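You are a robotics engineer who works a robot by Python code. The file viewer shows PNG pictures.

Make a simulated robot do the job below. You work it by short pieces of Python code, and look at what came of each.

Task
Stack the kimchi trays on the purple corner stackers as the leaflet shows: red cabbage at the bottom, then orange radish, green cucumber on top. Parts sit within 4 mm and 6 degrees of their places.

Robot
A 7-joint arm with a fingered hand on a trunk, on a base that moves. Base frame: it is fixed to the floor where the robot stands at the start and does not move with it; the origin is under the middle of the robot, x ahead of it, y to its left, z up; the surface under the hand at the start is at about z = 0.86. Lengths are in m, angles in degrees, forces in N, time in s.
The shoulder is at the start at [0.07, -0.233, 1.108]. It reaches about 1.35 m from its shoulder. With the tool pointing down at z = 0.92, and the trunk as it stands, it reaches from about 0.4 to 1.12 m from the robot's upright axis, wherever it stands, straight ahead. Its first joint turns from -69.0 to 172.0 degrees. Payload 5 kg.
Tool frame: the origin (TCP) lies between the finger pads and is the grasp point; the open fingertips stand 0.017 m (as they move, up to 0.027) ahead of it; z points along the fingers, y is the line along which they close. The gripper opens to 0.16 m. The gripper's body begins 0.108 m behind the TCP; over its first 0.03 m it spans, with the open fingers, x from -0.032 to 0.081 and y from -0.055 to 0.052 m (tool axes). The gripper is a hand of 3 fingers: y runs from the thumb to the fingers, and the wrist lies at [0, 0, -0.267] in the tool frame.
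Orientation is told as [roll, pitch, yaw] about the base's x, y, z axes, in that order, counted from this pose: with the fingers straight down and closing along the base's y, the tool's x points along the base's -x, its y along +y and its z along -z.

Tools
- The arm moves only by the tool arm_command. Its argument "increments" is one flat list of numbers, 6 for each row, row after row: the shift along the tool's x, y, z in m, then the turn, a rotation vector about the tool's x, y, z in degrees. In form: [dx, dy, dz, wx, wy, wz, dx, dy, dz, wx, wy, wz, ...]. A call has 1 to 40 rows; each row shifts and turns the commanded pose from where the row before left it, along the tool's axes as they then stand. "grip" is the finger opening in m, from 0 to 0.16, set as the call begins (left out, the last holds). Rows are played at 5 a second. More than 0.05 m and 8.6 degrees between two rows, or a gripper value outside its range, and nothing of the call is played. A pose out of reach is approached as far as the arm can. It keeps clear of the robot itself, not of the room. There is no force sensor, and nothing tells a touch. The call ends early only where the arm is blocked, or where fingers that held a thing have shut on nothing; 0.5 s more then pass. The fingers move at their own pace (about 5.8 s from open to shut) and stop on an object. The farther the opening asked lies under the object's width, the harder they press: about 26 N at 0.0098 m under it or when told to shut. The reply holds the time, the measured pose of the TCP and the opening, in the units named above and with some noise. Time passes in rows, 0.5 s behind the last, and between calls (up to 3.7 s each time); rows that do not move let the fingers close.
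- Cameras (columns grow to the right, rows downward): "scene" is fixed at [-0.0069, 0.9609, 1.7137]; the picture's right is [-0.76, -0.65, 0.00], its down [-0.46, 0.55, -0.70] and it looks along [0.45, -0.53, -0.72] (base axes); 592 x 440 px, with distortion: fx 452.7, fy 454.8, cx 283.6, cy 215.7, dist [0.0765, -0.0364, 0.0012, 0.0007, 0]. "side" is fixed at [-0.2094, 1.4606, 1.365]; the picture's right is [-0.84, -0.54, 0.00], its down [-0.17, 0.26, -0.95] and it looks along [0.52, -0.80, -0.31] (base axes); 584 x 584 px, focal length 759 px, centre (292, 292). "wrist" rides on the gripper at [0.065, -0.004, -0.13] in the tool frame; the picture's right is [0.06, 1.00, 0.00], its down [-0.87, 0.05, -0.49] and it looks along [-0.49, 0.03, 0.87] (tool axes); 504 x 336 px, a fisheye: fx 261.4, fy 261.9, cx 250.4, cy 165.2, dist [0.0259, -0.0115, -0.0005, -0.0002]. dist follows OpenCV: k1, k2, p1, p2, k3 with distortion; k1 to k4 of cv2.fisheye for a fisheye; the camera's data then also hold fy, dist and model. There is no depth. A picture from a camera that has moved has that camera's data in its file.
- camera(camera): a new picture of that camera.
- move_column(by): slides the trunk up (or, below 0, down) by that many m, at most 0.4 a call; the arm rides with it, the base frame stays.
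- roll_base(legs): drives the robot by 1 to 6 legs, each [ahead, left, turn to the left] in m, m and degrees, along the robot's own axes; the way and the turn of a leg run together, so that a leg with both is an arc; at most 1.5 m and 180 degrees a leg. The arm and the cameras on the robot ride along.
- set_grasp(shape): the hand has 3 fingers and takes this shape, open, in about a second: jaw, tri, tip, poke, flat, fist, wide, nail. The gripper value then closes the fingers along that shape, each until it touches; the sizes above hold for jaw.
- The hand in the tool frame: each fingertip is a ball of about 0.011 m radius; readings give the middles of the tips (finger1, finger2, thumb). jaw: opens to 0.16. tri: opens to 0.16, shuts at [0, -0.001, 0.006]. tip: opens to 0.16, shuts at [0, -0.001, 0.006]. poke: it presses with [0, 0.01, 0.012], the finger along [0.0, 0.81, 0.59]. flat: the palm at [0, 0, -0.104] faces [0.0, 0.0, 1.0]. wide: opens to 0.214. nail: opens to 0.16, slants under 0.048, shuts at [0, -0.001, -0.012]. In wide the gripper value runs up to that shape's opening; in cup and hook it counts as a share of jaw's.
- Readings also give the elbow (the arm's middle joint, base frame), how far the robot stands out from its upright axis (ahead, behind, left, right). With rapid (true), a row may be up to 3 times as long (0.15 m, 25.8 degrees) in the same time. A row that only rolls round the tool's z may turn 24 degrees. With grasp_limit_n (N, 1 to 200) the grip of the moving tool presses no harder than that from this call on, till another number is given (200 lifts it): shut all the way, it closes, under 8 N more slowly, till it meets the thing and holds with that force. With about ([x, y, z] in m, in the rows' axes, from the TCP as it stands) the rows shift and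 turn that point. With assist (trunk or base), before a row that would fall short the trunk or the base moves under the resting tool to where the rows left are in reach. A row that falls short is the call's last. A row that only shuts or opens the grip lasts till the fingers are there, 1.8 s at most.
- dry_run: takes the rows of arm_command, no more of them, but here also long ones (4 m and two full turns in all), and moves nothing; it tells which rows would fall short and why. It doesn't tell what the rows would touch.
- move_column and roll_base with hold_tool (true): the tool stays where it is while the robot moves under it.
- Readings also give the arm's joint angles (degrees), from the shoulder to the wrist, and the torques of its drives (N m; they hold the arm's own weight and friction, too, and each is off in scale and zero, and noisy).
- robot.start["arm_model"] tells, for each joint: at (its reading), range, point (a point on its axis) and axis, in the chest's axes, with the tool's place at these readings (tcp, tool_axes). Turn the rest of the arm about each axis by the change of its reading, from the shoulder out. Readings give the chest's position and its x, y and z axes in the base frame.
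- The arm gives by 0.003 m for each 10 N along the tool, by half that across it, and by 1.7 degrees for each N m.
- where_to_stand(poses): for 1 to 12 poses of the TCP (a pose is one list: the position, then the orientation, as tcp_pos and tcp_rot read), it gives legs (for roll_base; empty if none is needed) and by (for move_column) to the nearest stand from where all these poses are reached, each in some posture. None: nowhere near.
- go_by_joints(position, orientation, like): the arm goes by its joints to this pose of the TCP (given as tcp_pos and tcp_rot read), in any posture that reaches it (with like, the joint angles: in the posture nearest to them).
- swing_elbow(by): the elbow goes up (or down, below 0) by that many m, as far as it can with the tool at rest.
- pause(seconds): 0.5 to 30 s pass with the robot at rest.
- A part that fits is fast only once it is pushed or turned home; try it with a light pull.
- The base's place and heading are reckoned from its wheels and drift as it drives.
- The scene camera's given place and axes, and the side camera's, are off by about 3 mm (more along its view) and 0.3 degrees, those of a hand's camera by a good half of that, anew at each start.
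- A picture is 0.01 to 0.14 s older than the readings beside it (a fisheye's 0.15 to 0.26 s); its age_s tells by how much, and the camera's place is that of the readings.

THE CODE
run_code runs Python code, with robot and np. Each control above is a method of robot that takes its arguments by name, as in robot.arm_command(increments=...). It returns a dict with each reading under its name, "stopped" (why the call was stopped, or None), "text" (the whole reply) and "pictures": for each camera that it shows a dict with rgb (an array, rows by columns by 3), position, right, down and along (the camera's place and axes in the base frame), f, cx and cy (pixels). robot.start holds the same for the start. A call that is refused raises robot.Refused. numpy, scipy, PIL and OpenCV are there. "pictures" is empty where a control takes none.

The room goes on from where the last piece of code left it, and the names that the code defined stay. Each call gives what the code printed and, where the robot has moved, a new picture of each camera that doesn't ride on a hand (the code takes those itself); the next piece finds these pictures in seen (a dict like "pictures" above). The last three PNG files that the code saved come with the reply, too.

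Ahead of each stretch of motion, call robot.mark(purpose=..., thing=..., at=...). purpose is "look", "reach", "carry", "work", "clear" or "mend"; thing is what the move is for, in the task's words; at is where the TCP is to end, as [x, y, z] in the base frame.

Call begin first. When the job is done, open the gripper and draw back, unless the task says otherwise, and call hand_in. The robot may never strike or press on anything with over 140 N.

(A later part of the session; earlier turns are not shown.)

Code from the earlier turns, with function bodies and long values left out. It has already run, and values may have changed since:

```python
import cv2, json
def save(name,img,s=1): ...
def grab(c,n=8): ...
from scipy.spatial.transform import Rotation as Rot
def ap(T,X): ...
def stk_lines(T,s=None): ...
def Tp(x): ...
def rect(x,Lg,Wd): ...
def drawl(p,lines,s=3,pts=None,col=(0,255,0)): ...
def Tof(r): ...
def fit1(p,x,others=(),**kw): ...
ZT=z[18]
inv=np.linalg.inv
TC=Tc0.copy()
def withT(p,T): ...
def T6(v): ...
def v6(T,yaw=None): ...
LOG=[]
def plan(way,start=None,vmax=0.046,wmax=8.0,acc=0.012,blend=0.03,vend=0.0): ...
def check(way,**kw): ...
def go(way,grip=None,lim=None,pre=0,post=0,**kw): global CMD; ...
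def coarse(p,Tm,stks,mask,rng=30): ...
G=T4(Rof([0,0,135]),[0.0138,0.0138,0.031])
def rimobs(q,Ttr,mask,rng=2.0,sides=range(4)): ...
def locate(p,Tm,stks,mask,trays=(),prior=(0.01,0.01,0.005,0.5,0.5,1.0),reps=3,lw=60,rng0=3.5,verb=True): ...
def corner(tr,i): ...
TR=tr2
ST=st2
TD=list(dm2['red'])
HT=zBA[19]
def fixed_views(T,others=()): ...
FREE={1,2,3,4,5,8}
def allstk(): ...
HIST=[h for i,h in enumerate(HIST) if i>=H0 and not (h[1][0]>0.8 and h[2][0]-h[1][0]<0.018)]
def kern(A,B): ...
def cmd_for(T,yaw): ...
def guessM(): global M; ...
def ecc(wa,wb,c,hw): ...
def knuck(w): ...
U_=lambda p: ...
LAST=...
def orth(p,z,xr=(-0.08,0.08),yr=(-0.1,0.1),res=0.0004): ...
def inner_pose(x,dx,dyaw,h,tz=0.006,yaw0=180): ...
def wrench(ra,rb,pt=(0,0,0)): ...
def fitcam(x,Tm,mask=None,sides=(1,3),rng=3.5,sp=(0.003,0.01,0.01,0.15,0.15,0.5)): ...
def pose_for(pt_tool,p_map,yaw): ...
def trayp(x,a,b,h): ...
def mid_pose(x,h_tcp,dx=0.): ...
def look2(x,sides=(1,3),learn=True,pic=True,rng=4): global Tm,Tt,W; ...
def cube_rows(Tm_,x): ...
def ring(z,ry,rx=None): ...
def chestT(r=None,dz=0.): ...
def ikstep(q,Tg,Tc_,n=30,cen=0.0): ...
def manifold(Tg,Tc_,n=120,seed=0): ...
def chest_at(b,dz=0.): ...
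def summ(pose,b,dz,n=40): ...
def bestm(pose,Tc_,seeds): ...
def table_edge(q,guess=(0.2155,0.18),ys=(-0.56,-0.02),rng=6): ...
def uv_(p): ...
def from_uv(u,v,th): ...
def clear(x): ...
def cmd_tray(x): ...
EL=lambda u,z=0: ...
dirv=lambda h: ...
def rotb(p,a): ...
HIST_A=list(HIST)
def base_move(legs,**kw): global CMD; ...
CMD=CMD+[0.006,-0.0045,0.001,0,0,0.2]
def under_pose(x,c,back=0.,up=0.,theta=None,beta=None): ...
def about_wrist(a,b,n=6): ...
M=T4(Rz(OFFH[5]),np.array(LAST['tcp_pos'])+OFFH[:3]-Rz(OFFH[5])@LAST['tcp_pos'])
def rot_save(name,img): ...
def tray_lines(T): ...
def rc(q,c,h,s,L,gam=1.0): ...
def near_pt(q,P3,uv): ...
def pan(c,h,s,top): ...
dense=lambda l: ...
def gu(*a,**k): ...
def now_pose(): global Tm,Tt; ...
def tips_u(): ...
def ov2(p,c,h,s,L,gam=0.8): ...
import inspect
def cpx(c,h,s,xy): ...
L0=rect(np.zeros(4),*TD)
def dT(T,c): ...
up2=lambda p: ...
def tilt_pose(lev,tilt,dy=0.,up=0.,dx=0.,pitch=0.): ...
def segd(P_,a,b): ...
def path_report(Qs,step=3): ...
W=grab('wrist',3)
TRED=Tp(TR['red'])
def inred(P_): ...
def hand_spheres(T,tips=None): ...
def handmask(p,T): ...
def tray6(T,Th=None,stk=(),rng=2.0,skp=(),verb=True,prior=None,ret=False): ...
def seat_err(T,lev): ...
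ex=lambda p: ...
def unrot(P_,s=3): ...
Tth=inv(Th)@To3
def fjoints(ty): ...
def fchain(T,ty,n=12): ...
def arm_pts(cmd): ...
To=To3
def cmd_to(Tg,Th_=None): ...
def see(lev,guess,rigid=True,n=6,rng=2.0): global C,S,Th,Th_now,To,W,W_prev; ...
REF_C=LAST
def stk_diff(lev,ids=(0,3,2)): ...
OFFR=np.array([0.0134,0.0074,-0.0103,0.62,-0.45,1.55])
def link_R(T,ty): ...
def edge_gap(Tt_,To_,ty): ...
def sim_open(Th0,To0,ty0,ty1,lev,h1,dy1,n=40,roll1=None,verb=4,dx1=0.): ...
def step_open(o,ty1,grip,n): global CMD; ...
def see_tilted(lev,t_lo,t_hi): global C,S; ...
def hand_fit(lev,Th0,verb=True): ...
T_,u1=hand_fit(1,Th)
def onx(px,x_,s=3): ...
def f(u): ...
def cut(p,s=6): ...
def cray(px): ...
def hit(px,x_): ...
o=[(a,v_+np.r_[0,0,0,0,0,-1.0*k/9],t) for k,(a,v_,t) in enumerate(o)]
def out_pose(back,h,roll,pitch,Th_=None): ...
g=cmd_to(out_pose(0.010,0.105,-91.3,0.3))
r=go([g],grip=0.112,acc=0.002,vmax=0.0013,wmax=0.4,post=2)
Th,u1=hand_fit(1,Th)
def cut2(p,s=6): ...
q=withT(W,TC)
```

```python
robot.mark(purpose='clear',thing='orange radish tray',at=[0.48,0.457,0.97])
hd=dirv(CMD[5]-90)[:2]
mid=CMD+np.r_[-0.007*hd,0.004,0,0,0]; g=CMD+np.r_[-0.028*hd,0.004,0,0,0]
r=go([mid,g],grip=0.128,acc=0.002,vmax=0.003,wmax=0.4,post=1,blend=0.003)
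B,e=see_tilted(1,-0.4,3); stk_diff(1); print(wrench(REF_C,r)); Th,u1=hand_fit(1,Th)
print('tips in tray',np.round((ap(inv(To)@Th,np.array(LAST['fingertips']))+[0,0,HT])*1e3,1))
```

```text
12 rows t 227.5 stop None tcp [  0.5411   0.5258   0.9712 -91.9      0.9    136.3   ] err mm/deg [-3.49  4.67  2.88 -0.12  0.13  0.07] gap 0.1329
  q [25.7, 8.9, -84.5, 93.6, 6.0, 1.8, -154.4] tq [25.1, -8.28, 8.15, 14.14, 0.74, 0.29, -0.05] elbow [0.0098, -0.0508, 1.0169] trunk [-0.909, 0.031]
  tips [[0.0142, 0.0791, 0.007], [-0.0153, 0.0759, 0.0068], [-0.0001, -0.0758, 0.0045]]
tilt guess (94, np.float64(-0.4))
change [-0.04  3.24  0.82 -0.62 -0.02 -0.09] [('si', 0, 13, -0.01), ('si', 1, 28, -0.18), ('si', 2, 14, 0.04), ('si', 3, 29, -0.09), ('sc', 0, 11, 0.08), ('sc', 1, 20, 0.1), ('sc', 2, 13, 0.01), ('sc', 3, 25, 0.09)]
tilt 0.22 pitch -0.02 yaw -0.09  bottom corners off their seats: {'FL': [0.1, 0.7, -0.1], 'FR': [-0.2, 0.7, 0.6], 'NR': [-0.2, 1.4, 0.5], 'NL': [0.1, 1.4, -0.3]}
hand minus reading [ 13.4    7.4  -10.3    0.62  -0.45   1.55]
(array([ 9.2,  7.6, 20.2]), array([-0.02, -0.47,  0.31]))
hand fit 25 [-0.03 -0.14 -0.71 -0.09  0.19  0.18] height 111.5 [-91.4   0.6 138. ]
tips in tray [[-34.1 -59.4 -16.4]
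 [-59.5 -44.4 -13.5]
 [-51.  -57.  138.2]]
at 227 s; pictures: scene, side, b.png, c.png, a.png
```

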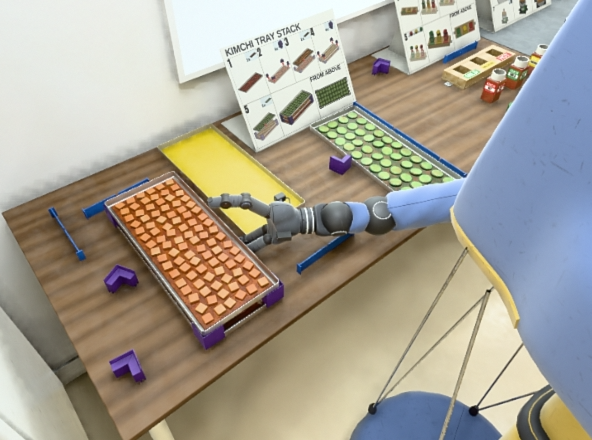

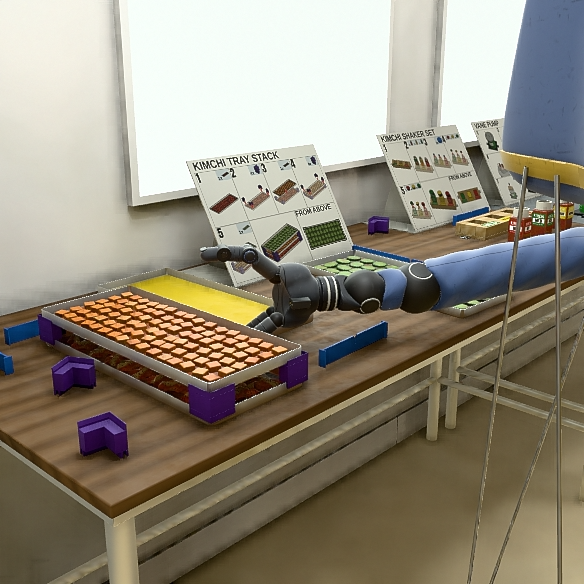

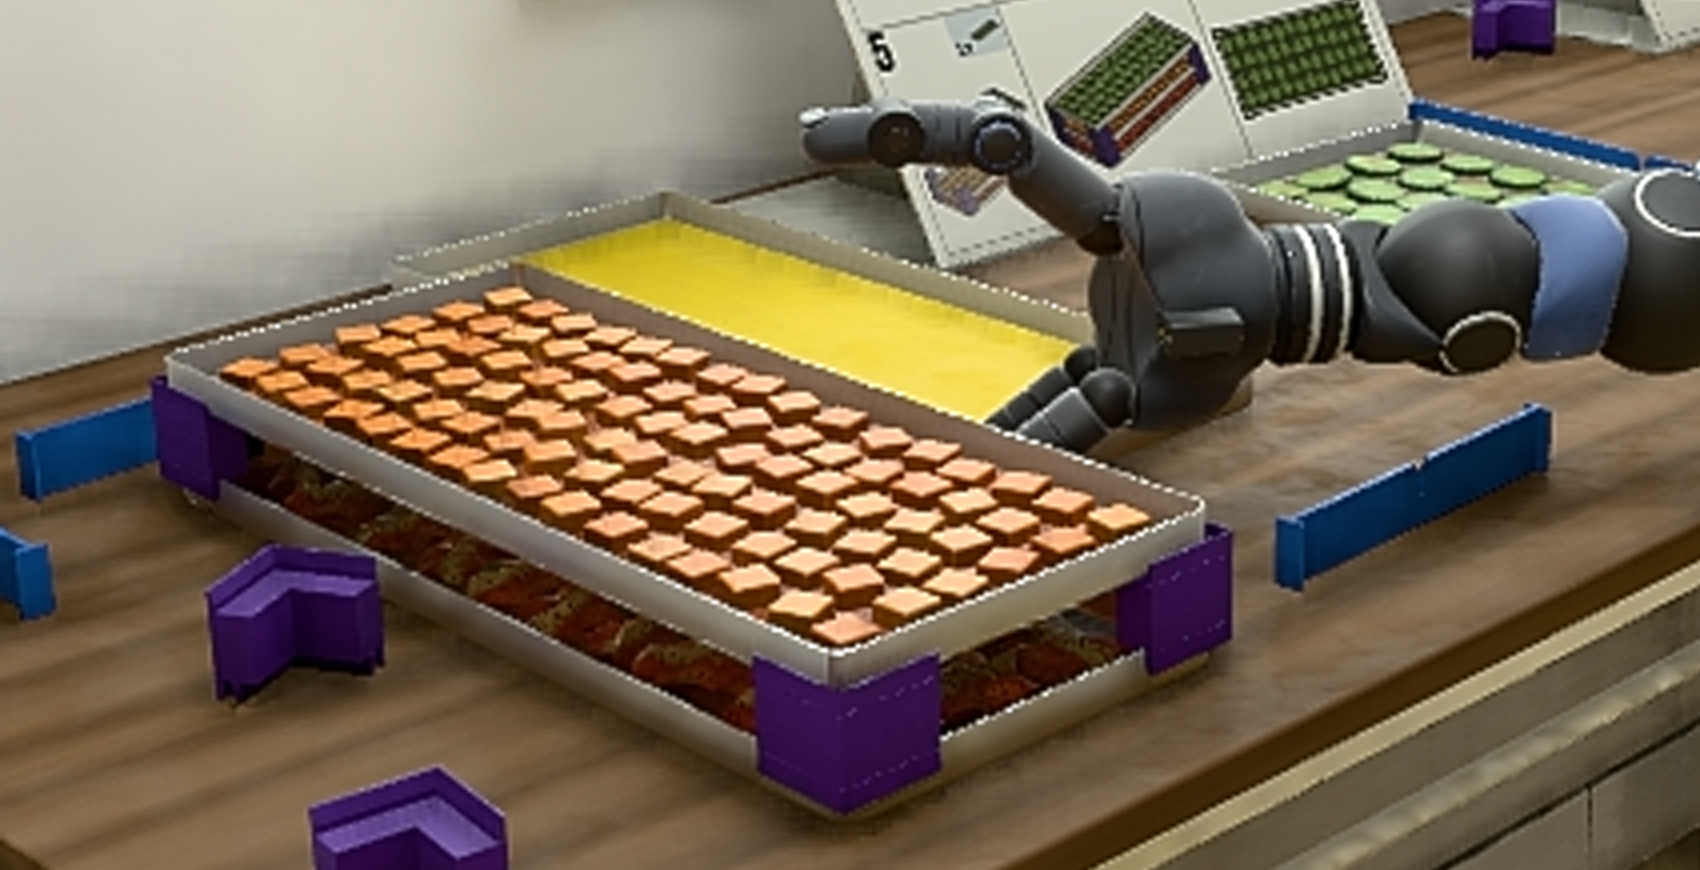

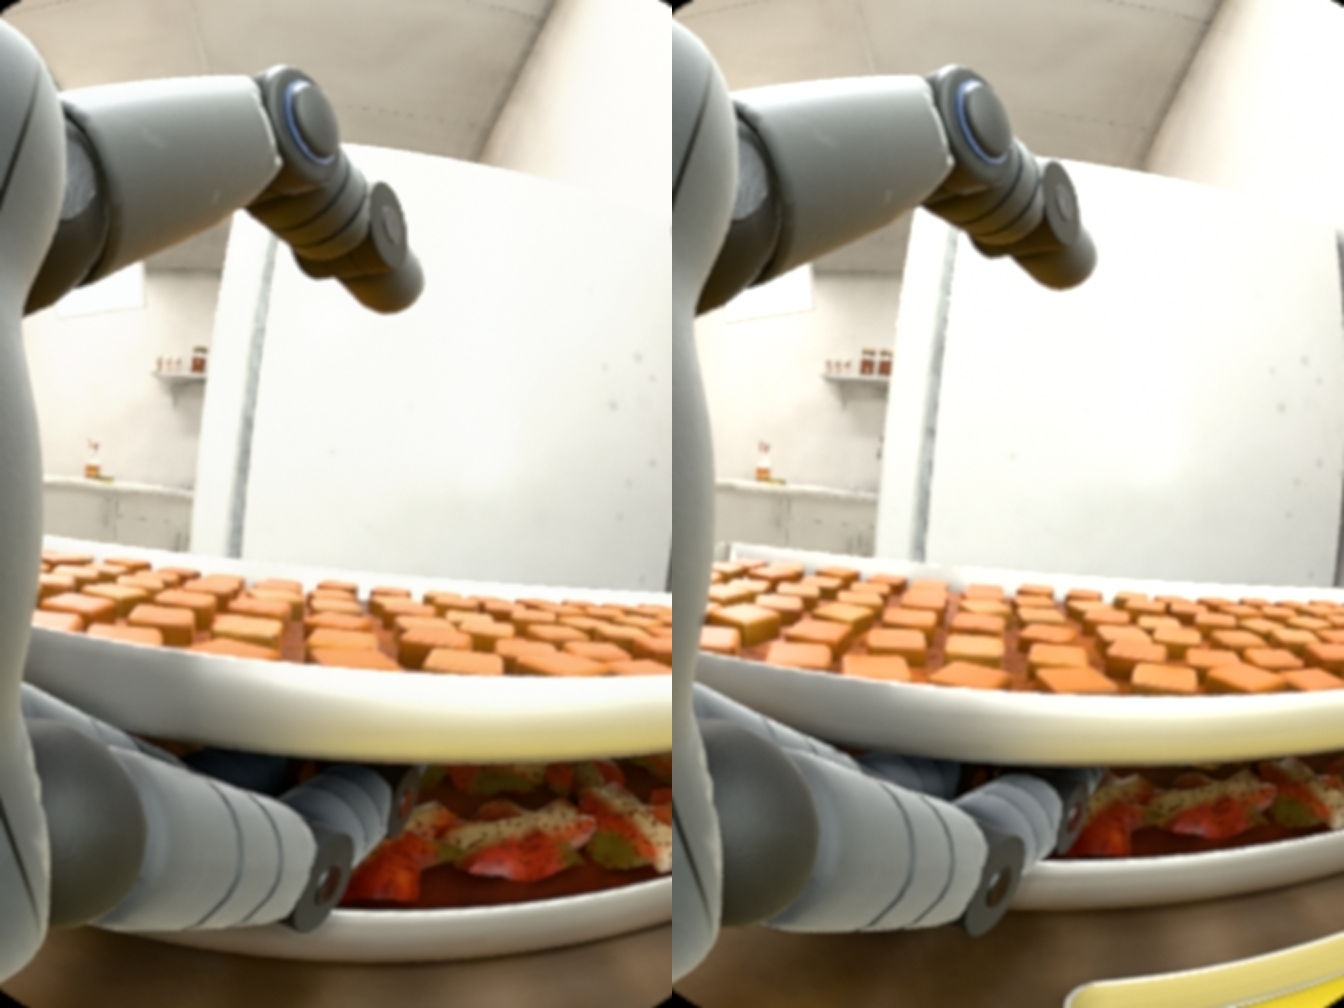

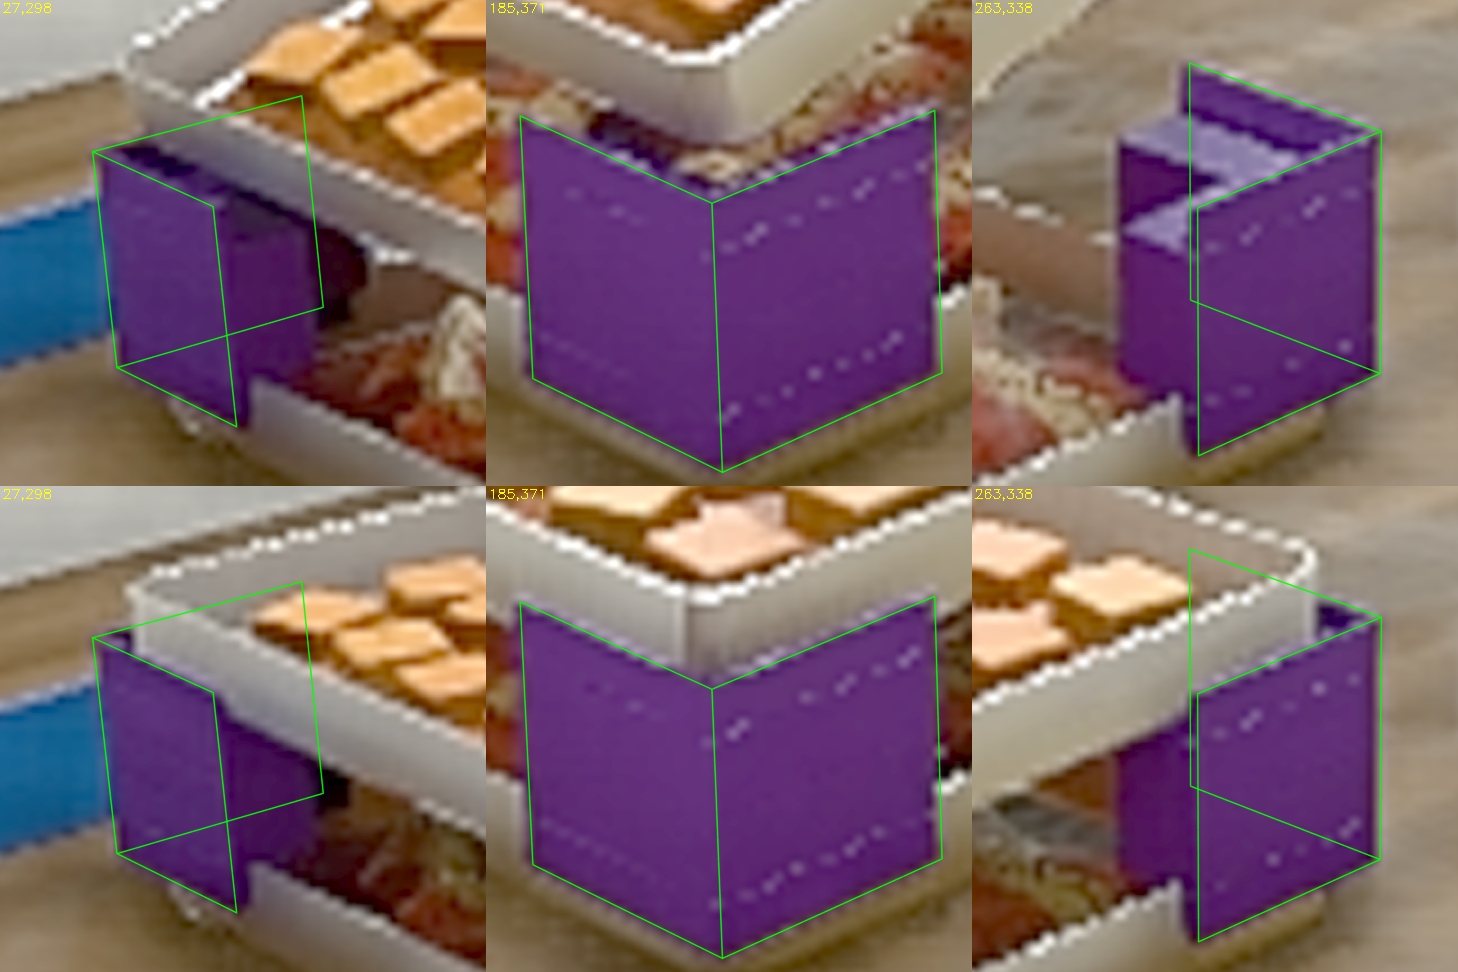

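```python
mid=CMD+np.r_[-0.008*hd,0.001,0,0,0]; g=CMD+np.r_[-0.095*hd,0.001,0,0,0]
r=go([mid,g],acc=0.002,vmax=0.008,wmax=1,post=0,blend=0.004)
B,e=see(1,tilt_pose(1,0),rigid=False); stk_diff(1); print(wrench(REF_C,r))
for cm,rr in LOG: 
    if rr['clock']<186 and (LOG.index((cm,rr)) if False else 0)==0 and rr['finger_gap']>0.035: print(rr['clock'],np.round(cm,2).tolist(),np.round(rr['joint angles']).astype(int).tolist(),rr['robot x, y, heading'][2],rr['trunk travel left (down, up)'][1],rr['shape'])
```

```text
16 rows t 231.5 stop None tcp [  0.4763   0.456    0.9704 -91.8      0.8    136.3   ] err mm/deg [-2.57  3.46  1.08 -0.02  0.03  0.07] gap 0.1288
  q [24.4, 18.4, -84.9, 102.3, 6.5, 2.5, -154.7] tq [25.91, -6.66, 9.98, 18.15, 1.41, 1.62, -0.3] elbow [-0.0543, -0.1209, 1.0219] trunk [-0.909, 0.031]
  tips [[0.0151, 0.0742, 0.0071], [-0.0151, 0.0744, 0.0065], [-0.0001, -0.0758, 0.0045]]
change [-0.11  1.12  0.22 -0.22 -0.01 -0.09] [('si', 0, 13, 0.0), ('si', 1, 28, -0.11), ('si', 2, 14, 0.01), ('si', 3, 29, -0.02), ('sc', 0, 11, -0.0), ('sc', 1, 24, 0.1), ('sc', 2, 13, 0.0), ('sc', 3, 25, 0.09)]
tilt 0.22 pitch -0.01 yaw -0.09  bottom corners off their seats: {'FL': [0.0, 0.7, -0.1], 'FR': [-0.3, 0.7, 0.6], 'NR': [-0.3, 1.4, 0.5], 'NL': [0.0, 1.4, -0.2]}
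hand minus reading [ 13.4    7.4  -10.3    0.62  -0.45   1.55]
(array([17.5, 15.9, 13.1]), array([ 0.59, -0.7 ,  0.15]))
5.8 [0.69, 0.04, 1.16, 0.0, 0.1, -0.1] [114, 16, -114, 108, -67, 17, 90] 0.1 0.092 jaw
9.2 [0.28, 0.18, 0.96, 0.0, 0.0, 51.5] [96, -16, -113, 130, -67, -11, 92] 0.1 0.092 jaw
9.7 [0.28, 0.18, 0.96, 0.0, 0.0, 51.5] [96, -16, -113, 130, -67, -11, 92] 0.1 0.092 jaw
12.0 [0.28, 0.18, 0.89, 0.0, 0.0, 50.98] [87, -16, -119, 125, -68, -18, 87] 0.1 0.092 jaw
15.9 [0.37, 0.21, 0.94, 0.0, 0.0, 47.0] [92, -11, -113, 121, -68, -10, 82] 0.1 0.092 jaw
17.2 [0.37, 0.21, 0.89, 0.0, 0.0, 46.63] [88, -11, -117, 117, -67, -14, 79] 0.1 0.092 jaw
35.1 [0.4, 0.71, 0.89, 0.46, 1.39, 34.0] [89, -5, -114, 96, -66, -2, 79] 13.1 0.094 jaw
39.2 [0.4, 0.13, 0.94, 0.0, 0.0, -16.28] [96, 62, -124, 139, -68, -19, 101] 13.1 0.094 jaw
54.1 [0.83, 0.63, 0.9, 0.0, 0.46, -55.72] [85, -3, -116, 40, -69, 16, 116] 13.1 0.089 jaw
58.8 [0.42, 0.29, 0.94, 0.0, 0.0, 45.07] [97, 39, -124, 134, -65, -16, 57] 13.1 0.089 jaw
70.9 [0.37, 0.54, 0.9, 1.59, 0.7, 125.77] [92, 7, -120, 117, -63, -10, -6] 13.1 0.089 jaw
74.6 [0.55, 0.8, 0.94, 0.0, 0.0, 175.54] [96, -12, -121, 74, -61, 14, -74] 13.1 0.089 jaw
87.2 [0.8, 0.47, 0.9, 0.81, 0.45, 215.99] [95, 13, -130, 72, -55, 15, -141] 13.1 0.089 jaw
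88.5 [0.8, 0.47, 0.98, 0.81, 0.45, 215.99] [101, 15, -128, 76, -58, 17, -140] 13.1 0.089 jaw
94.5 [0.39, -0.34, 0.95, 0.0, 0.0, 169.92] [95, 109, -112, 110, -74, -8, -157] 13.1 0.089 jaw
95.4 [0.39, -0.34, 0.95, 0.0, 0.0, 169.92] [95, 109, -112, 110, -74, -8, -157] 13.1 0.089 wide
97.0 [0.39, -0.35, 0.88, 0.0, 0.0, 169.92] [89, 106, -117, 106, -62, -8, -159] 13.1 0.089 wide
99.0 [0.39, -0.36, 0.87, 0.0, 0.0, 169.92] [90, 106, -119, 104, -61, -6, -161] 13.1 0.089 wide
100.5 [0.39, -0.37, 0.87, 0.0, 0.0, 169.92] [89, 106, -118, 103, -60, -5, -162] 13.1 0.089 wide
102.1 [0.39, -0.35, 0.88, 0.0, 0.0, 169.92] [88, 106, -117, 106, -62, -8, -158] 13.1 0.089 wide
104.0 [0.39, -0.34, 0.86, 0.0, 0.0, 169.92] [89, 104, -120, 106, -60, -8, -158] 13.1 0.089 wide
105.6 [0.39, -0.34, 0.86, 0.0, 0.0, 169.92] [89, 105, -120, 106, -60, -8, -158] 13.1 0.089 wide
108.0 [0.39, -0.34, 0.89, 0.0, 0.0, 169.92] [89, 106, -116, 107, -64, -8, -158] 13.1 0.089 wide
110.0 [0.39, -0.34, 0.87, 0.0, 0.0, 169.92] [88, 105, -119, 106, -60, -8, -158] 13.1 0.089 wide
112.0 [0.39, -0.34, 0.87, 0.0, 0.0, 169.92] [89, 105, -119, 106, -60, -8, -158] 13.1 0.089 wide
112.4 [0.39, -0.34, 0.87, 0.0, 0.0, 169.92] [88, 105, -119, 106, -60, -8, -158] 13.1 0.089 wide
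112.8 [0.39, -0.34, 0.87, 0.0, 0.0, 169.92] [88, 105, -119, 106, -61, -8, -158] 13.1 0.089 wide
113.3 [0.39, -0.34, 0.87, 0.0, 0.0, 169.92] [88, 105, -118, 106, -61, -8, -158] 13.1 0.089 wide
113.8 [0.39, -0.34, 0.88, 0.0, 0.0, 169.92] [88, 105, -118, 107, -62, -8, -158] 13.1 0.089 wide
114.4 [0.39, -0.34, 0.88, 0.0, 0.0, 169.92] [88, 105, -117, 107, -62, -8, -158] 13.1 0.089 wide
114.9 [0.39, -0.34, 0.88, 0.0, 0.0, 169.92] [88, 105, -117, 107, -62, -8, -158] 13.1 0.089 wide
115.9 [0.39, -0.34, 0.88, 0.0, 0.0, 169.92] [88, 105, -117, 107, -62, -8, -158] 13.1 0.089 wide
116.4 [0.39, -0.34, 0.88, 0.0, 0.0, 169.92] [88, 105, -117, 107, -62, -8, -158] 13.1 0.089 wide
117.3 [0.39, -0.34, 0.88, 0.0, 0.0, 169.92] [88, 105, -117, 107, -62, -8, -158] 13.1 0.089 jaw
117.8 [0.39, -0.34, 0.88, 0.0, 0.0, 169.92] [88, 106, -117, 107, -62, -8, -158] 13.1 0.089 jaw
118.7 [0.39, -0.34, 0.88, 0.0, 0.0, 169.92] [88, 105, -117, 107, -62, -8, -158] 13.1 0.089 wide
120.8 [0.39, -0.34, 0.87, 0.0, 0.0, 169.92] [88, 105, -118, 106, -60, -8, -158] 13.1 0.089 wide
126.6 [0.39, -0.36, 0.87, 0.0, 0.0, 169.92] [88, 105, -118, 105, -61, -7, -160] 13.1 0.089 wide
131.4 [0.4, -0.29, 0.93, 0.0, 0.0, 165.78] [89, 106, -111, 113, -69, -8, -147] 13.1 0.09 wide
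136.1 [0.4, -0.29, 0.9, 0.0, 0.0, 165.78] [87, 104, -114, 112, -65, -9, -147] 13.1 0.09 wide
137.3 [0.41, -0.23, 0.9, 0.0, 0.0, 163.66] [87, 100, -115, 117, -65, -12, -136] 13.1 0.09 wide
139.0 [0.41, -0.22, 0.88, 0.0, 0.0, 163.66] [86, 99, -115, 117, -64, -13, -136] 13.1 0.09 wide
140.5 [0.41, -0.23, 0.88, 0.0, 0.0, 163.66] [86, 100, -115, 117, -64, -13, -137] 13.1 0.09 wide
143.2 [0.64, -0.32, 0.88, 0.0, 0.0, 163.67] [88, 80, -116, 81, -63, 3, -149] 13.1 0.09 wide
145.6 [0.53, -0.34, 0.88, 0.0, 0.0, 163.67] [86, 92, -113, 94, -63, -2, -149] 13.1 0.09 wide
147.9 [0.31, -0.24, 0.88, 0.0, 0.0, 164.86] [85, 109, -117, 123, -62, -16, -143] 13.1 0.09 wide
149.0 [0.31, -0.24, 0.87, 0.0, 0.0, 164.86] [86, 109, -120, 122, -60, -16, -144] 13.1 0.09 wide
150.1 [0.32, -0.24, 0.87, 0.0, 0.0, 164.86] [86, 109, -120, 122, -60, -16, -144] 13.1 0.09 wide
152.1 [0.32, -0.24, 0.87, 0.0, 0.0, 164.86] [86, 109, -120, 122, -60, -16, -144] 13.1 0.09 wide
153.0 [0.32, -0.24, 0.88, 0.0, 0.0, 164.86] [86, 109, -119, 122, -61, -16, -144] 13.1 0.09 wide
154.1 [0.32, -0.24, 0.88, 0.0, 0.0, 164.86] [86, 109, -119, 122, -61, -16, -144] 13.1 0.09 wide
155.9 [0.32, -0.24, 0.87, 0.0, 0.0, 164.86] [85, 108, -120, 122, -59, -16, -144] 13.1 0.09 wide
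157.4 [0.32, -0.24, 0.87, 0.0, 0.0, 164.86] [85, 108, -120, 122, -60, -16, -144] 13.1 0.09 wide
160.9 [0.2, -0.23, 0.87, 0.0, 0.0, 126.26] [85, 121, -123, 130, -58, -21, -112] 13.1 0.09 wide
162.8 [0.18, -0.23, 0.87, 0.0, 0.0, 120.16] [85, 122, -124, 131, -57, -22, -106] 13.1 0.09 wide
163.4 [0.18, -0.23, 0.87, 0.0, 0.0, 120.16] [84, 122, -124, 131, -57, -22, -106] 13.1 0.09 wide
165.8 [0.18, -0.23, 0.88, 0.0, 0.0, 120.16] [84, 122, -124, 131, -57, -22, -105] 13.1 0.09 wide
167.1 [0.18, -0.23, 0.94, 0.0, 0.0, 120.16] [85, 122, -124, 131, -58, -22, -105] 13.1 0.03 wide
169.3 [-0.32, -0.26, 0.94, 0.0, 0.0, 75.16] [85, 122, -124, 131, -58, -22, -106] -31.9 0.031 wide
183.3 [-0.01, -0.22, 0.94, -100.0, 0.0, 88.92] [-31, 67, -48, 103, 65, 40, -125] -31.9 0.031 jaw
at 231 s; pictures: scene, side, b.png, c.png, a.png
```

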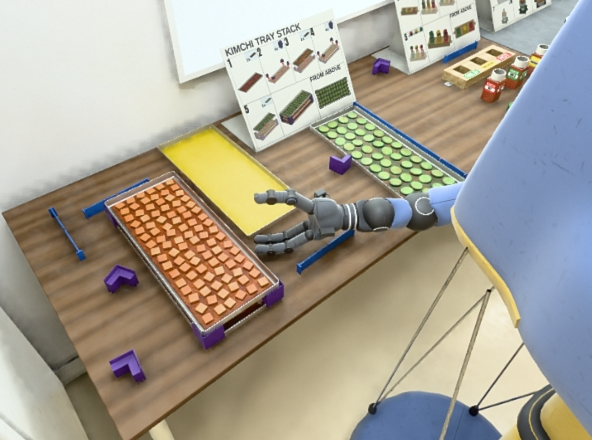

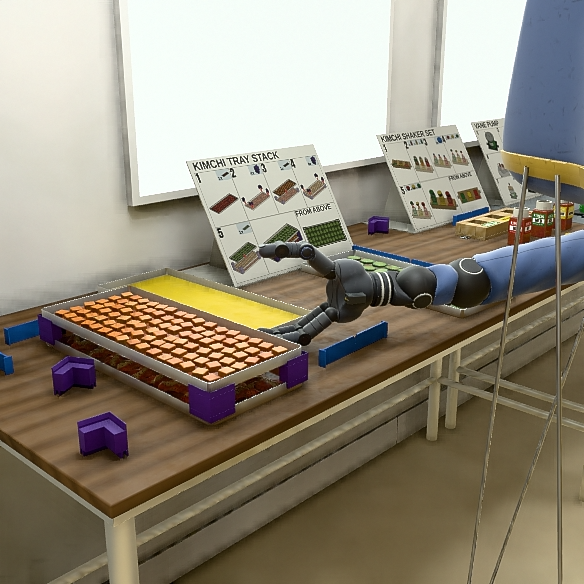

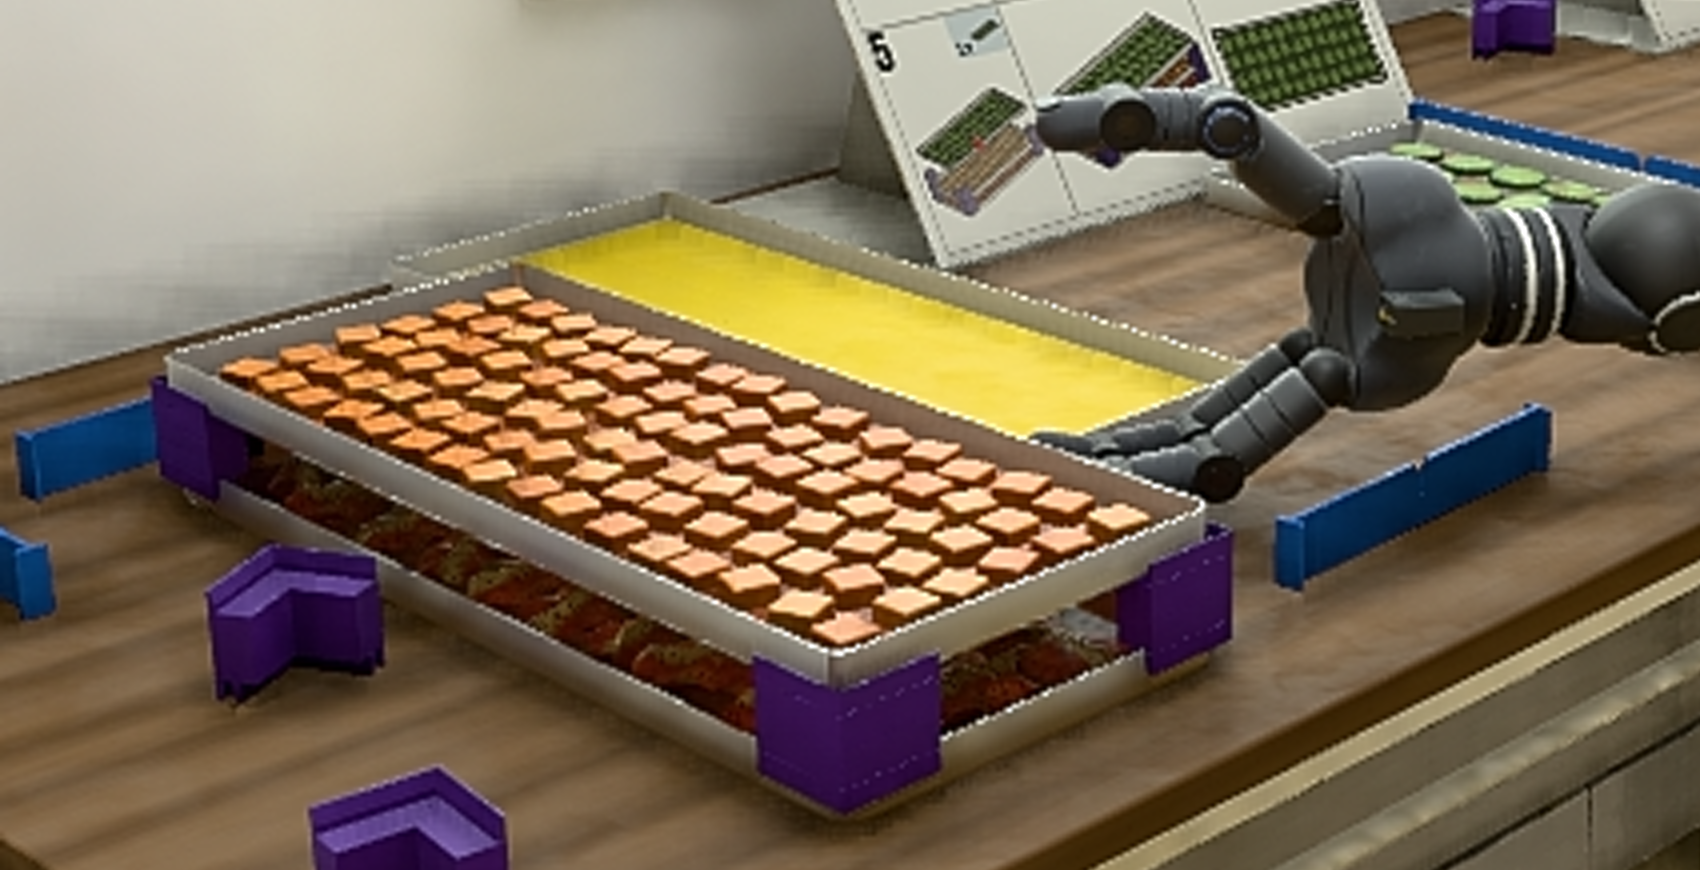

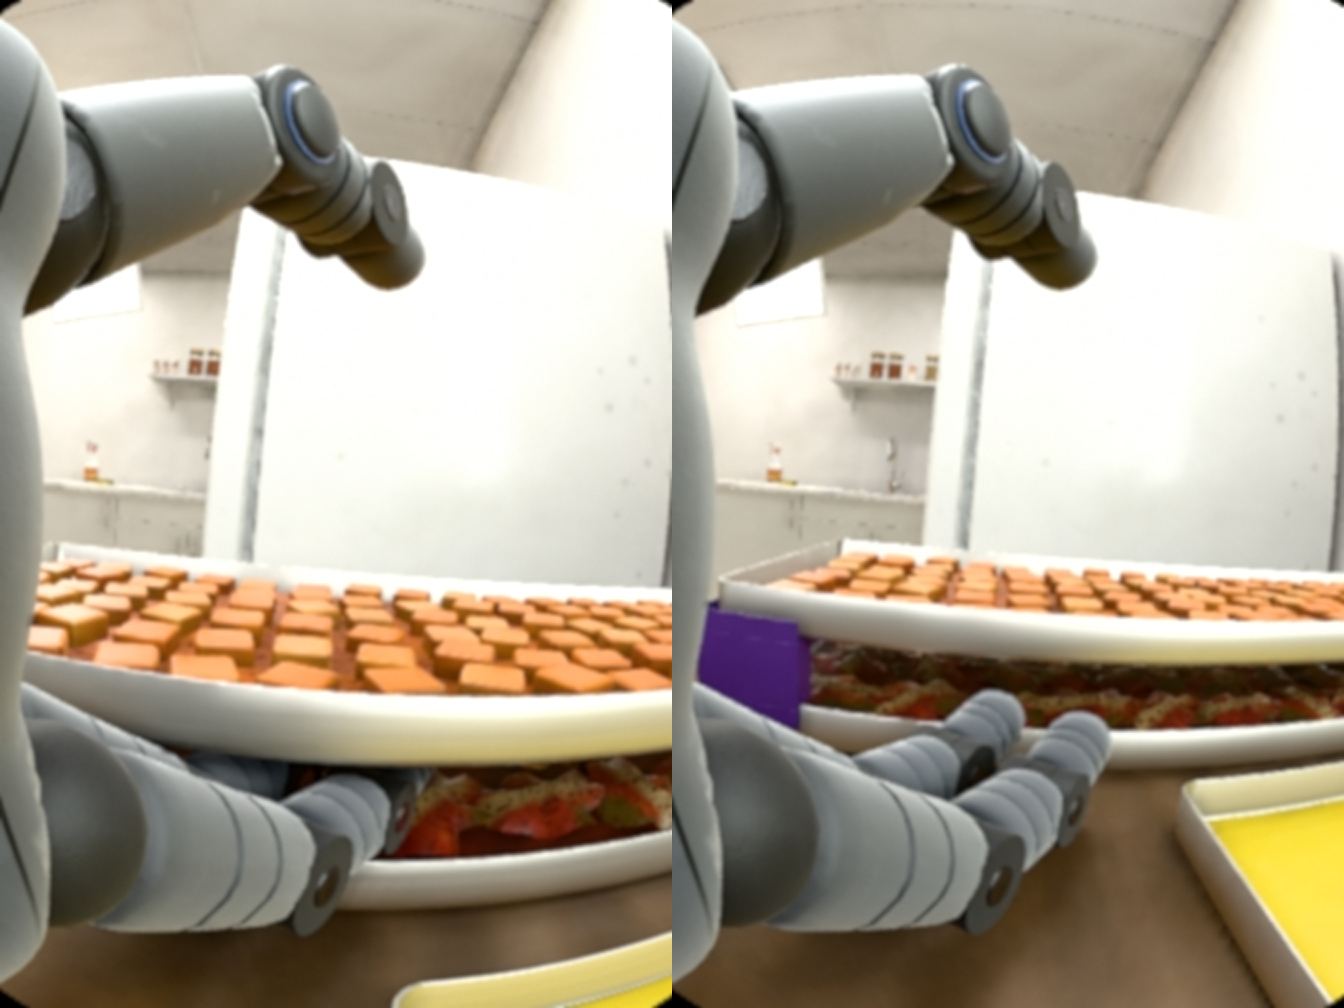

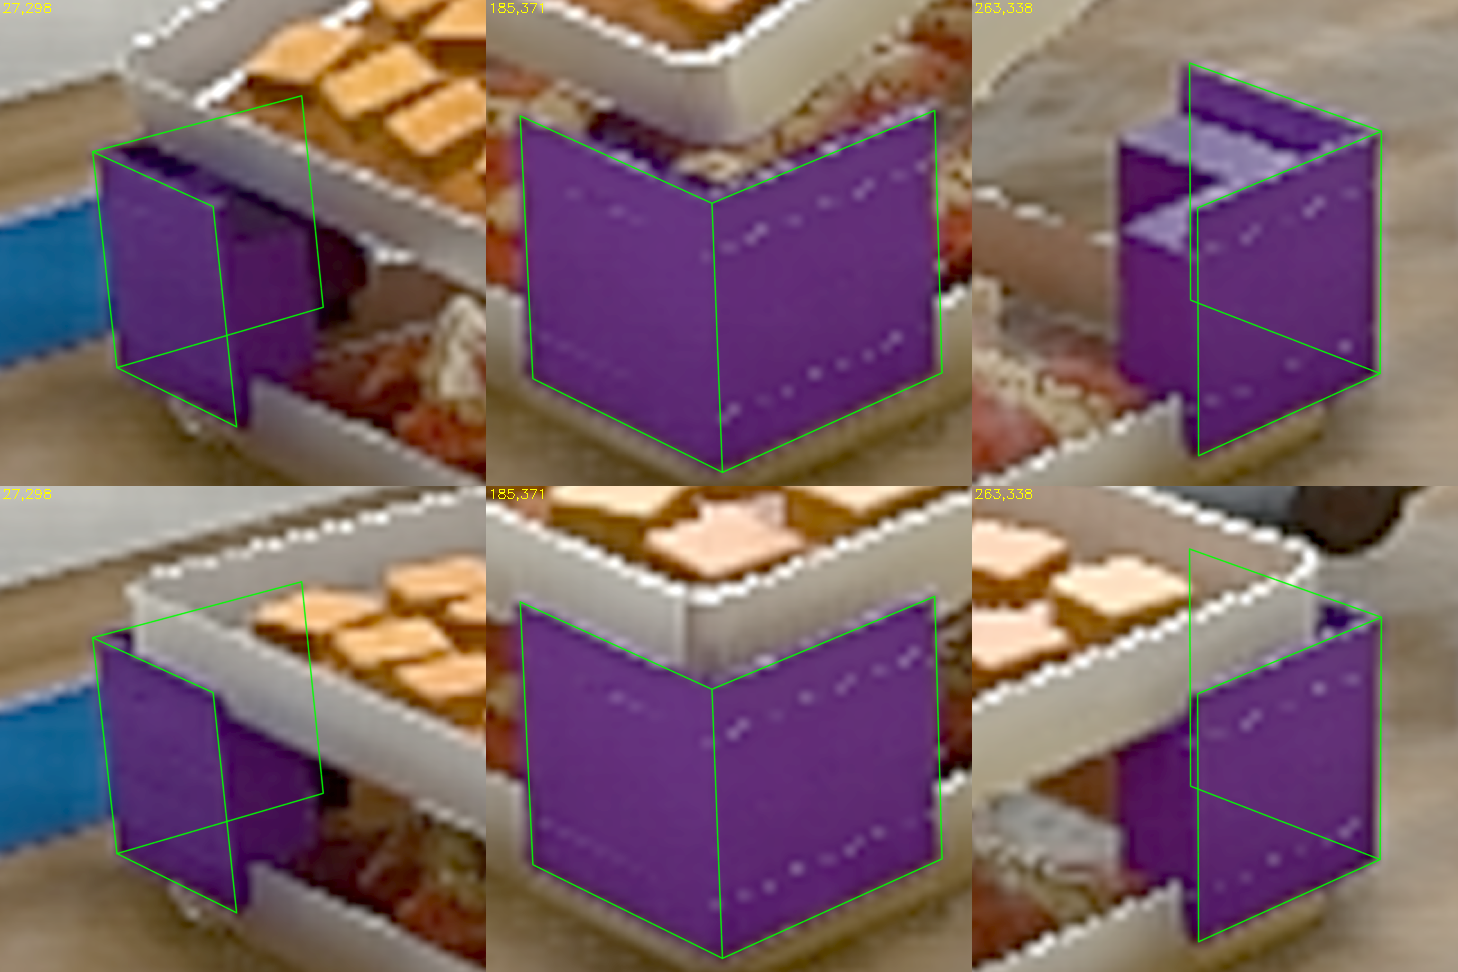

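```python
OFFR_place=OFFR.copy(); Tth_org=Tth.copy(); To_org=To.copy()
e_=Rot.from_matrix(To[:3,:3]).as_euler('xyz',degrees=True); TR['org']=np.r_[To[:3,3],e_[2]]; print(TR)
print({k:np.round(ST[k],4) for k in FREE},len(HIST),len(HIST_A))
```

```text
{'red': array([  0.6161,   0.5806,   0.8682, -10.6857]), 'yel': array([ 0.7562,  0.32  ,  0.8682, -9.9662]), 'grn': array([  0.4711,  -0.0463,   0.8682, -13.9654]), 'org': array([  0.6162,   0.5817,   0.9172, -10.7728])}
{1: array([  0.6935,   0.7215,   0.8487, 107.9617]), 3: array([ 0.4966,  0.8226,  0.8487, 72.3459]), 5: array([  0.5083,   0.0988,   0.8487, -86.6203]), 8: array([ 0.757 , -0.4725,  0.8487, 97.2176])} 39 39
at 231 s; pictures: none, as the robot has not moved
```

```python
way=[np.r_[0.472,0.445,1.02,-85,0,138],np.r_[0.52,0.45,1.05,-45,0,150],np.r_[0.58,0.46,1.04,0,0,172]]
rows,Qs=plan(way,blend=0.08); qq=np.array(LAST['joint angles'])
for k,v_ in enumerate(Qs):
    qq,e=ikstep(qq,T6(v_),chestT(),10,cen=3)
    if k%3==0 or k==len(Qs)-1: print(k,np.round(qq))
print(check(way,blend=0.08))
b1=np.array(LAST['robot x, y, heading'])+[0,0,45]
for nm,T_,yw in (('S1',Tp(ST[1])@G,243),('S8',Tp(ST[8])@G,-128),('FL',Tp(corner(TR['org'],0))@G,-56),('FR',Tp(corner(TR['org'],1))@G,214)):
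    print(nm,np.round(cmd_for(T_,yw),3),summ(cmd_for(T_,yw),b1,0.06))
```

```text
0 [  26.   19.  -86.  102.    8.    3. -153.]
3 [  35.   20.  -89.  110.    1.  -12. -145.]
6 [  52.   14.  -88.  112.  -28.  -27. -119.]
9 [ 69.   2. -90. 103. -55. -20. -98.]
12 [ 84. -13. -99.  88. -67.  -4. -96.]
15 [  92.  -25. -108.   77.  -71.    7. -100.]
16 [  93.  -26. -109.   77.  -70.    8. -100.]
would fall short: row 15 (row 15: the arm would meet the robot's body; short by 0.004 m and 3.0 degrees; no clear posture reaches the last pose from here; it does with the base 0.071 m ahead and 0.071 to the left; it does with the tool turned by [15.0, -2.0, 0.0] degrees about the base axes; with assist the robot looks for a place from which the rows are in reach)
S1 [  0.66    0.736   0.889   0.      0.    243.154] m6 q[34, -17, -27, 63, 12, -101, 59] el1.10 j5-18 | m11 q[88, -12, -133, 57, -52, 20, -153] el1.48 j5+88 | m9 q[90, -14, -138, 58, -47, 23, -149] el1.49 j5+86
S8 [   0.73    -0.441    0.89     0.       0.    -127.594] m19 q[30, 33, 47, 52, -25, -96, 21] el1.14 j5-11 | m24 q[80, 64, -123, 44, -55, 25, 130] el1.45 j5+85 | m24 q[80, 64, -123, 44, -55, 25, 130] el1.45 j5+85
FL [  0.832   0.635   0.949   0.      0.    -55.76 ] m10 q[47, -13, -9, 49, -17, -98, 11] el1.18 j5-13 | m14 q[85, -9, -128, 32, -64, 27, 118] el1.45 j5+84 | m11 q[87, -9, -136, 37, -57, 33, 126] el1.47 j5+79
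FR [  0.801   0.466   0.948   0.      0.    214.505] m6 q[35, -6, -6, 73, -4, -109, 81] el1.09 j5-30 | m23 q[90, 14, -122, 66, -61, 12, -147] el1.50 j5+92 | m18 q[93, 12, -129, 67, -55, 17, -142] el1.53 j5+90
at 231 s; pictures: scene, side
```

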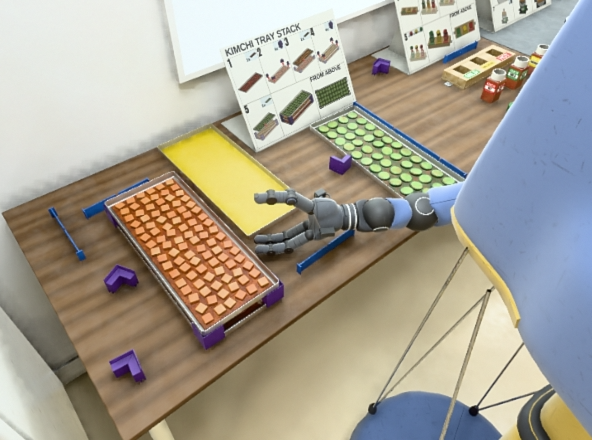

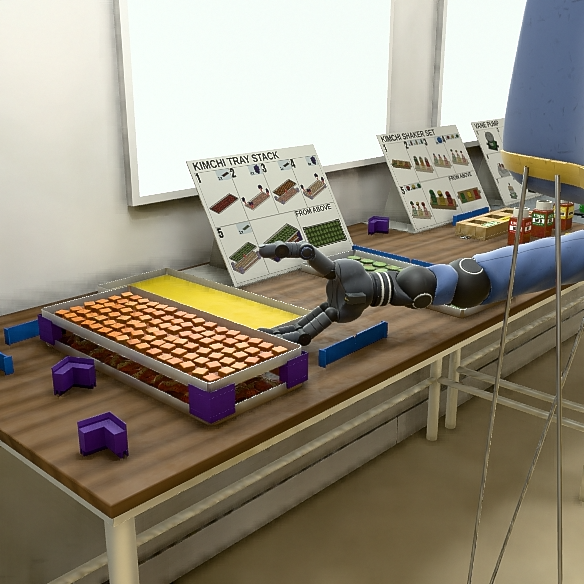

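```python
way=[np.r_[0.470,0.435,1.02,-86,0,137],np.r_[0.51,0.34,1.06,-45,0,150],np.r_[0.575,0.22,1.04,0,0,172]]
robot.mark(purpose='clear',thing='orange radish tray',at=[0.575,0.22,1.04])
r=go(way,blend=0.08,grip=0.041)
robot.mark(purpose='reach',thing='purple corner stacker',at=[0.66,0.736,0.889])
r=base_move([[0,0,43.5]])
```

```text
17 rows t 235.3 stop None tcp [  0.5715   0.2233   1.0413  -0.2     -0.1    172.    ] err mm/deg [-3.5  3.3  1.3 -0.2 -0.1  0. ] gap 0.0403
  q [93.8, -4.0, -109.2, 91.1, -70.3, 3.3, -108.7] tq [52.92, 1.41, 18.68, -1.63, -0.23, 0.04, -0.24] elbow [0.3426, -0.109, 1.545] trunk [-0.909, 0.031]
  tips [[0.0157, 0.0313, 0.006], [-0.0147, 0.031, 0.0065], [0.0004, -0.032, 0.0048]]
[ -0.1111   0.3591 -31.9   ] [-0.1083  0.3583 13.2   ]
t 237.8 stop None tcp [  0.468    0.7427   1.0405  -0.3     -0.1    216.9   ] err mm/deg [-6.53 -3.41  0.5  -0.3  -0.1  -0.2 ] gap 0.0403
  q [93.8, -4.0, -109.2, 91.1, -70.3, 3.3, -108.7] tq [52.58, 1.24, 18.61, -1.42, -0.05, 0.05, -0.31] elbow [0.538, 0.3479, 1.5467] trunk [-0.911, 0.029]
  tips [[0.0157, 0.0313, 0.006], [-0.0147, 0.031, 0.0065], [0.0004, -0.032, 0.0048]]
at 238 s; pictures: scene, side
```

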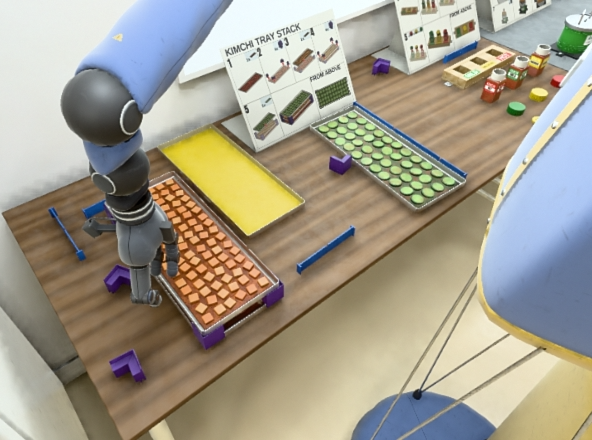

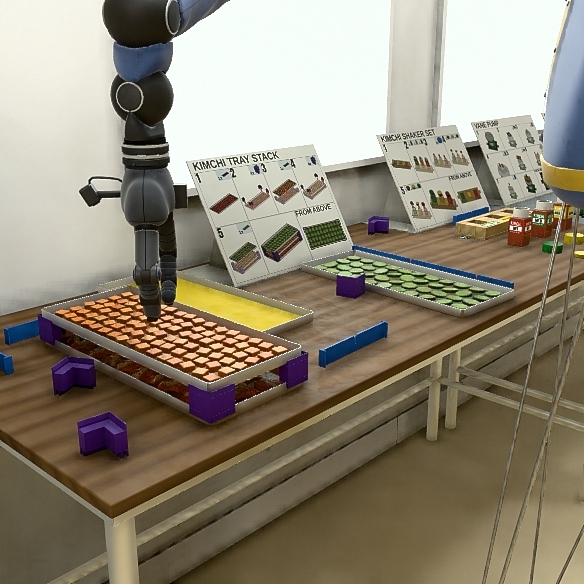

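```python
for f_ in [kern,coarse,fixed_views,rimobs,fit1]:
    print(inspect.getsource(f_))
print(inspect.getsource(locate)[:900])
guessM(); W=grab('wrist',4); Tm=M@Tof(LAST)@TC; q=withT(W,Tm)
save('c.png',drawl(q,[rect(TR['org'],*TD)]+sum([stk_lines(T_) for T_ in allstk()],[]),3))
```

```text
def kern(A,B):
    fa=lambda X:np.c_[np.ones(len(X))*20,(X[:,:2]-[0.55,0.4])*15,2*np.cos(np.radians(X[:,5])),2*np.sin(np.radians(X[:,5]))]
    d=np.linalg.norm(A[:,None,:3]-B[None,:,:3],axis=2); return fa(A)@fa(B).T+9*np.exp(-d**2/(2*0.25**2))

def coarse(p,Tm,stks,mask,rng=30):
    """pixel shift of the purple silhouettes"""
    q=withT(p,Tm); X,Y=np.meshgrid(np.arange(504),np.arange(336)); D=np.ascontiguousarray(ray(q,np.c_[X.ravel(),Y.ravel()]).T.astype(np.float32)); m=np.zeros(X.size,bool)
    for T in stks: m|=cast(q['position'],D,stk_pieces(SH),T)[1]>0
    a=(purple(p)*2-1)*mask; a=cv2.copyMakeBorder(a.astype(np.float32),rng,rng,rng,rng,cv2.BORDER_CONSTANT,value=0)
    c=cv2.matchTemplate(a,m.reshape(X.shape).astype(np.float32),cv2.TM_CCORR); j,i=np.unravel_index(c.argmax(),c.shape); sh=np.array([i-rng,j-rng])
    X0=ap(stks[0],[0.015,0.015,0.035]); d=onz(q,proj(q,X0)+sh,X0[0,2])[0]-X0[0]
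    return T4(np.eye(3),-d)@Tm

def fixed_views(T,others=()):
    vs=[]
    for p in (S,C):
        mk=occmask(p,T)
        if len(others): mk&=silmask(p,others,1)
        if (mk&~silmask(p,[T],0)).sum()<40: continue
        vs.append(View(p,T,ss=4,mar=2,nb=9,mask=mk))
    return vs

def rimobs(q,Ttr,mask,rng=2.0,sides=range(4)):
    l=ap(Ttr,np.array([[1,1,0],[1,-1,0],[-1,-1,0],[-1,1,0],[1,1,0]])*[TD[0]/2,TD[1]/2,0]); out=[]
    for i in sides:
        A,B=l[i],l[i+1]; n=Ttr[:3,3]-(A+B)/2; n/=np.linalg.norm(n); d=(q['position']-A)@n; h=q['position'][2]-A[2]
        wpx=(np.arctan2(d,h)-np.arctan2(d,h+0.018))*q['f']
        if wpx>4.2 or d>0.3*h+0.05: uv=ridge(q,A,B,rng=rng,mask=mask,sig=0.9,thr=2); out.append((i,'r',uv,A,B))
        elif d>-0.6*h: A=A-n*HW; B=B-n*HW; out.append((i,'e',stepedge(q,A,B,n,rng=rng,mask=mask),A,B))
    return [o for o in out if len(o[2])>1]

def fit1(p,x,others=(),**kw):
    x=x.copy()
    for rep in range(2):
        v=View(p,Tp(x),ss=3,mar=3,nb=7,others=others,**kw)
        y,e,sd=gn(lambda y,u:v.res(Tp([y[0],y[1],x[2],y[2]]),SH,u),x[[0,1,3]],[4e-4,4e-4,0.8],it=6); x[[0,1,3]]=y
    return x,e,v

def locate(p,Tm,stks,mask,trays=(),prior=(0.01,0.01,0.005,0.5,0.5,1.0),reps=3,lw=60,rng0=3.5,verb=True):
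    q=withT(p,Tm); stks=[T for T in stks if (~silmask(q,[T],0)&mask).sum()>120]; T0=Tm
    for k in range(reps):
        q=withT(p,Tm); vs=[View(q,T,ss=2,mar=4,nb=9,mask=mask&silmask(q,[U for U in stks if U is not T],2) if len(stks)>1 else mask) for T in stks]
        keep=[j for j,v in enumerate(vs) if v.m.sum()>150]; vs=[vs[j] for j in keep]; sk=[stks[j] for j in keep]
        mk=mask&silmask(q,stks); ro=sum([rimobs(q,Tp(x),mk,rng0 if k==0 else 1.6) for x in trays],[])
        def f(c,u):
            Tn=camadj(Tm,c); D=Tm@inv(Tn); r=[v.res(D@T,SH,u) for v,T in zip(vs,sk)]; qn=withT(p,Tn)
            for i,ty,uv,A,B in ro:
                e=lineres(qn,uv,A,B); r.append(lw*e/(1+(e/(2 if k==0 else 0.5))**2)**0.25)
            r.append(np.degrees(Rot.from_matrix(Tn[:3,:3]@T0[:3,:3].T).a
at 238 s; pictures: c.png
```

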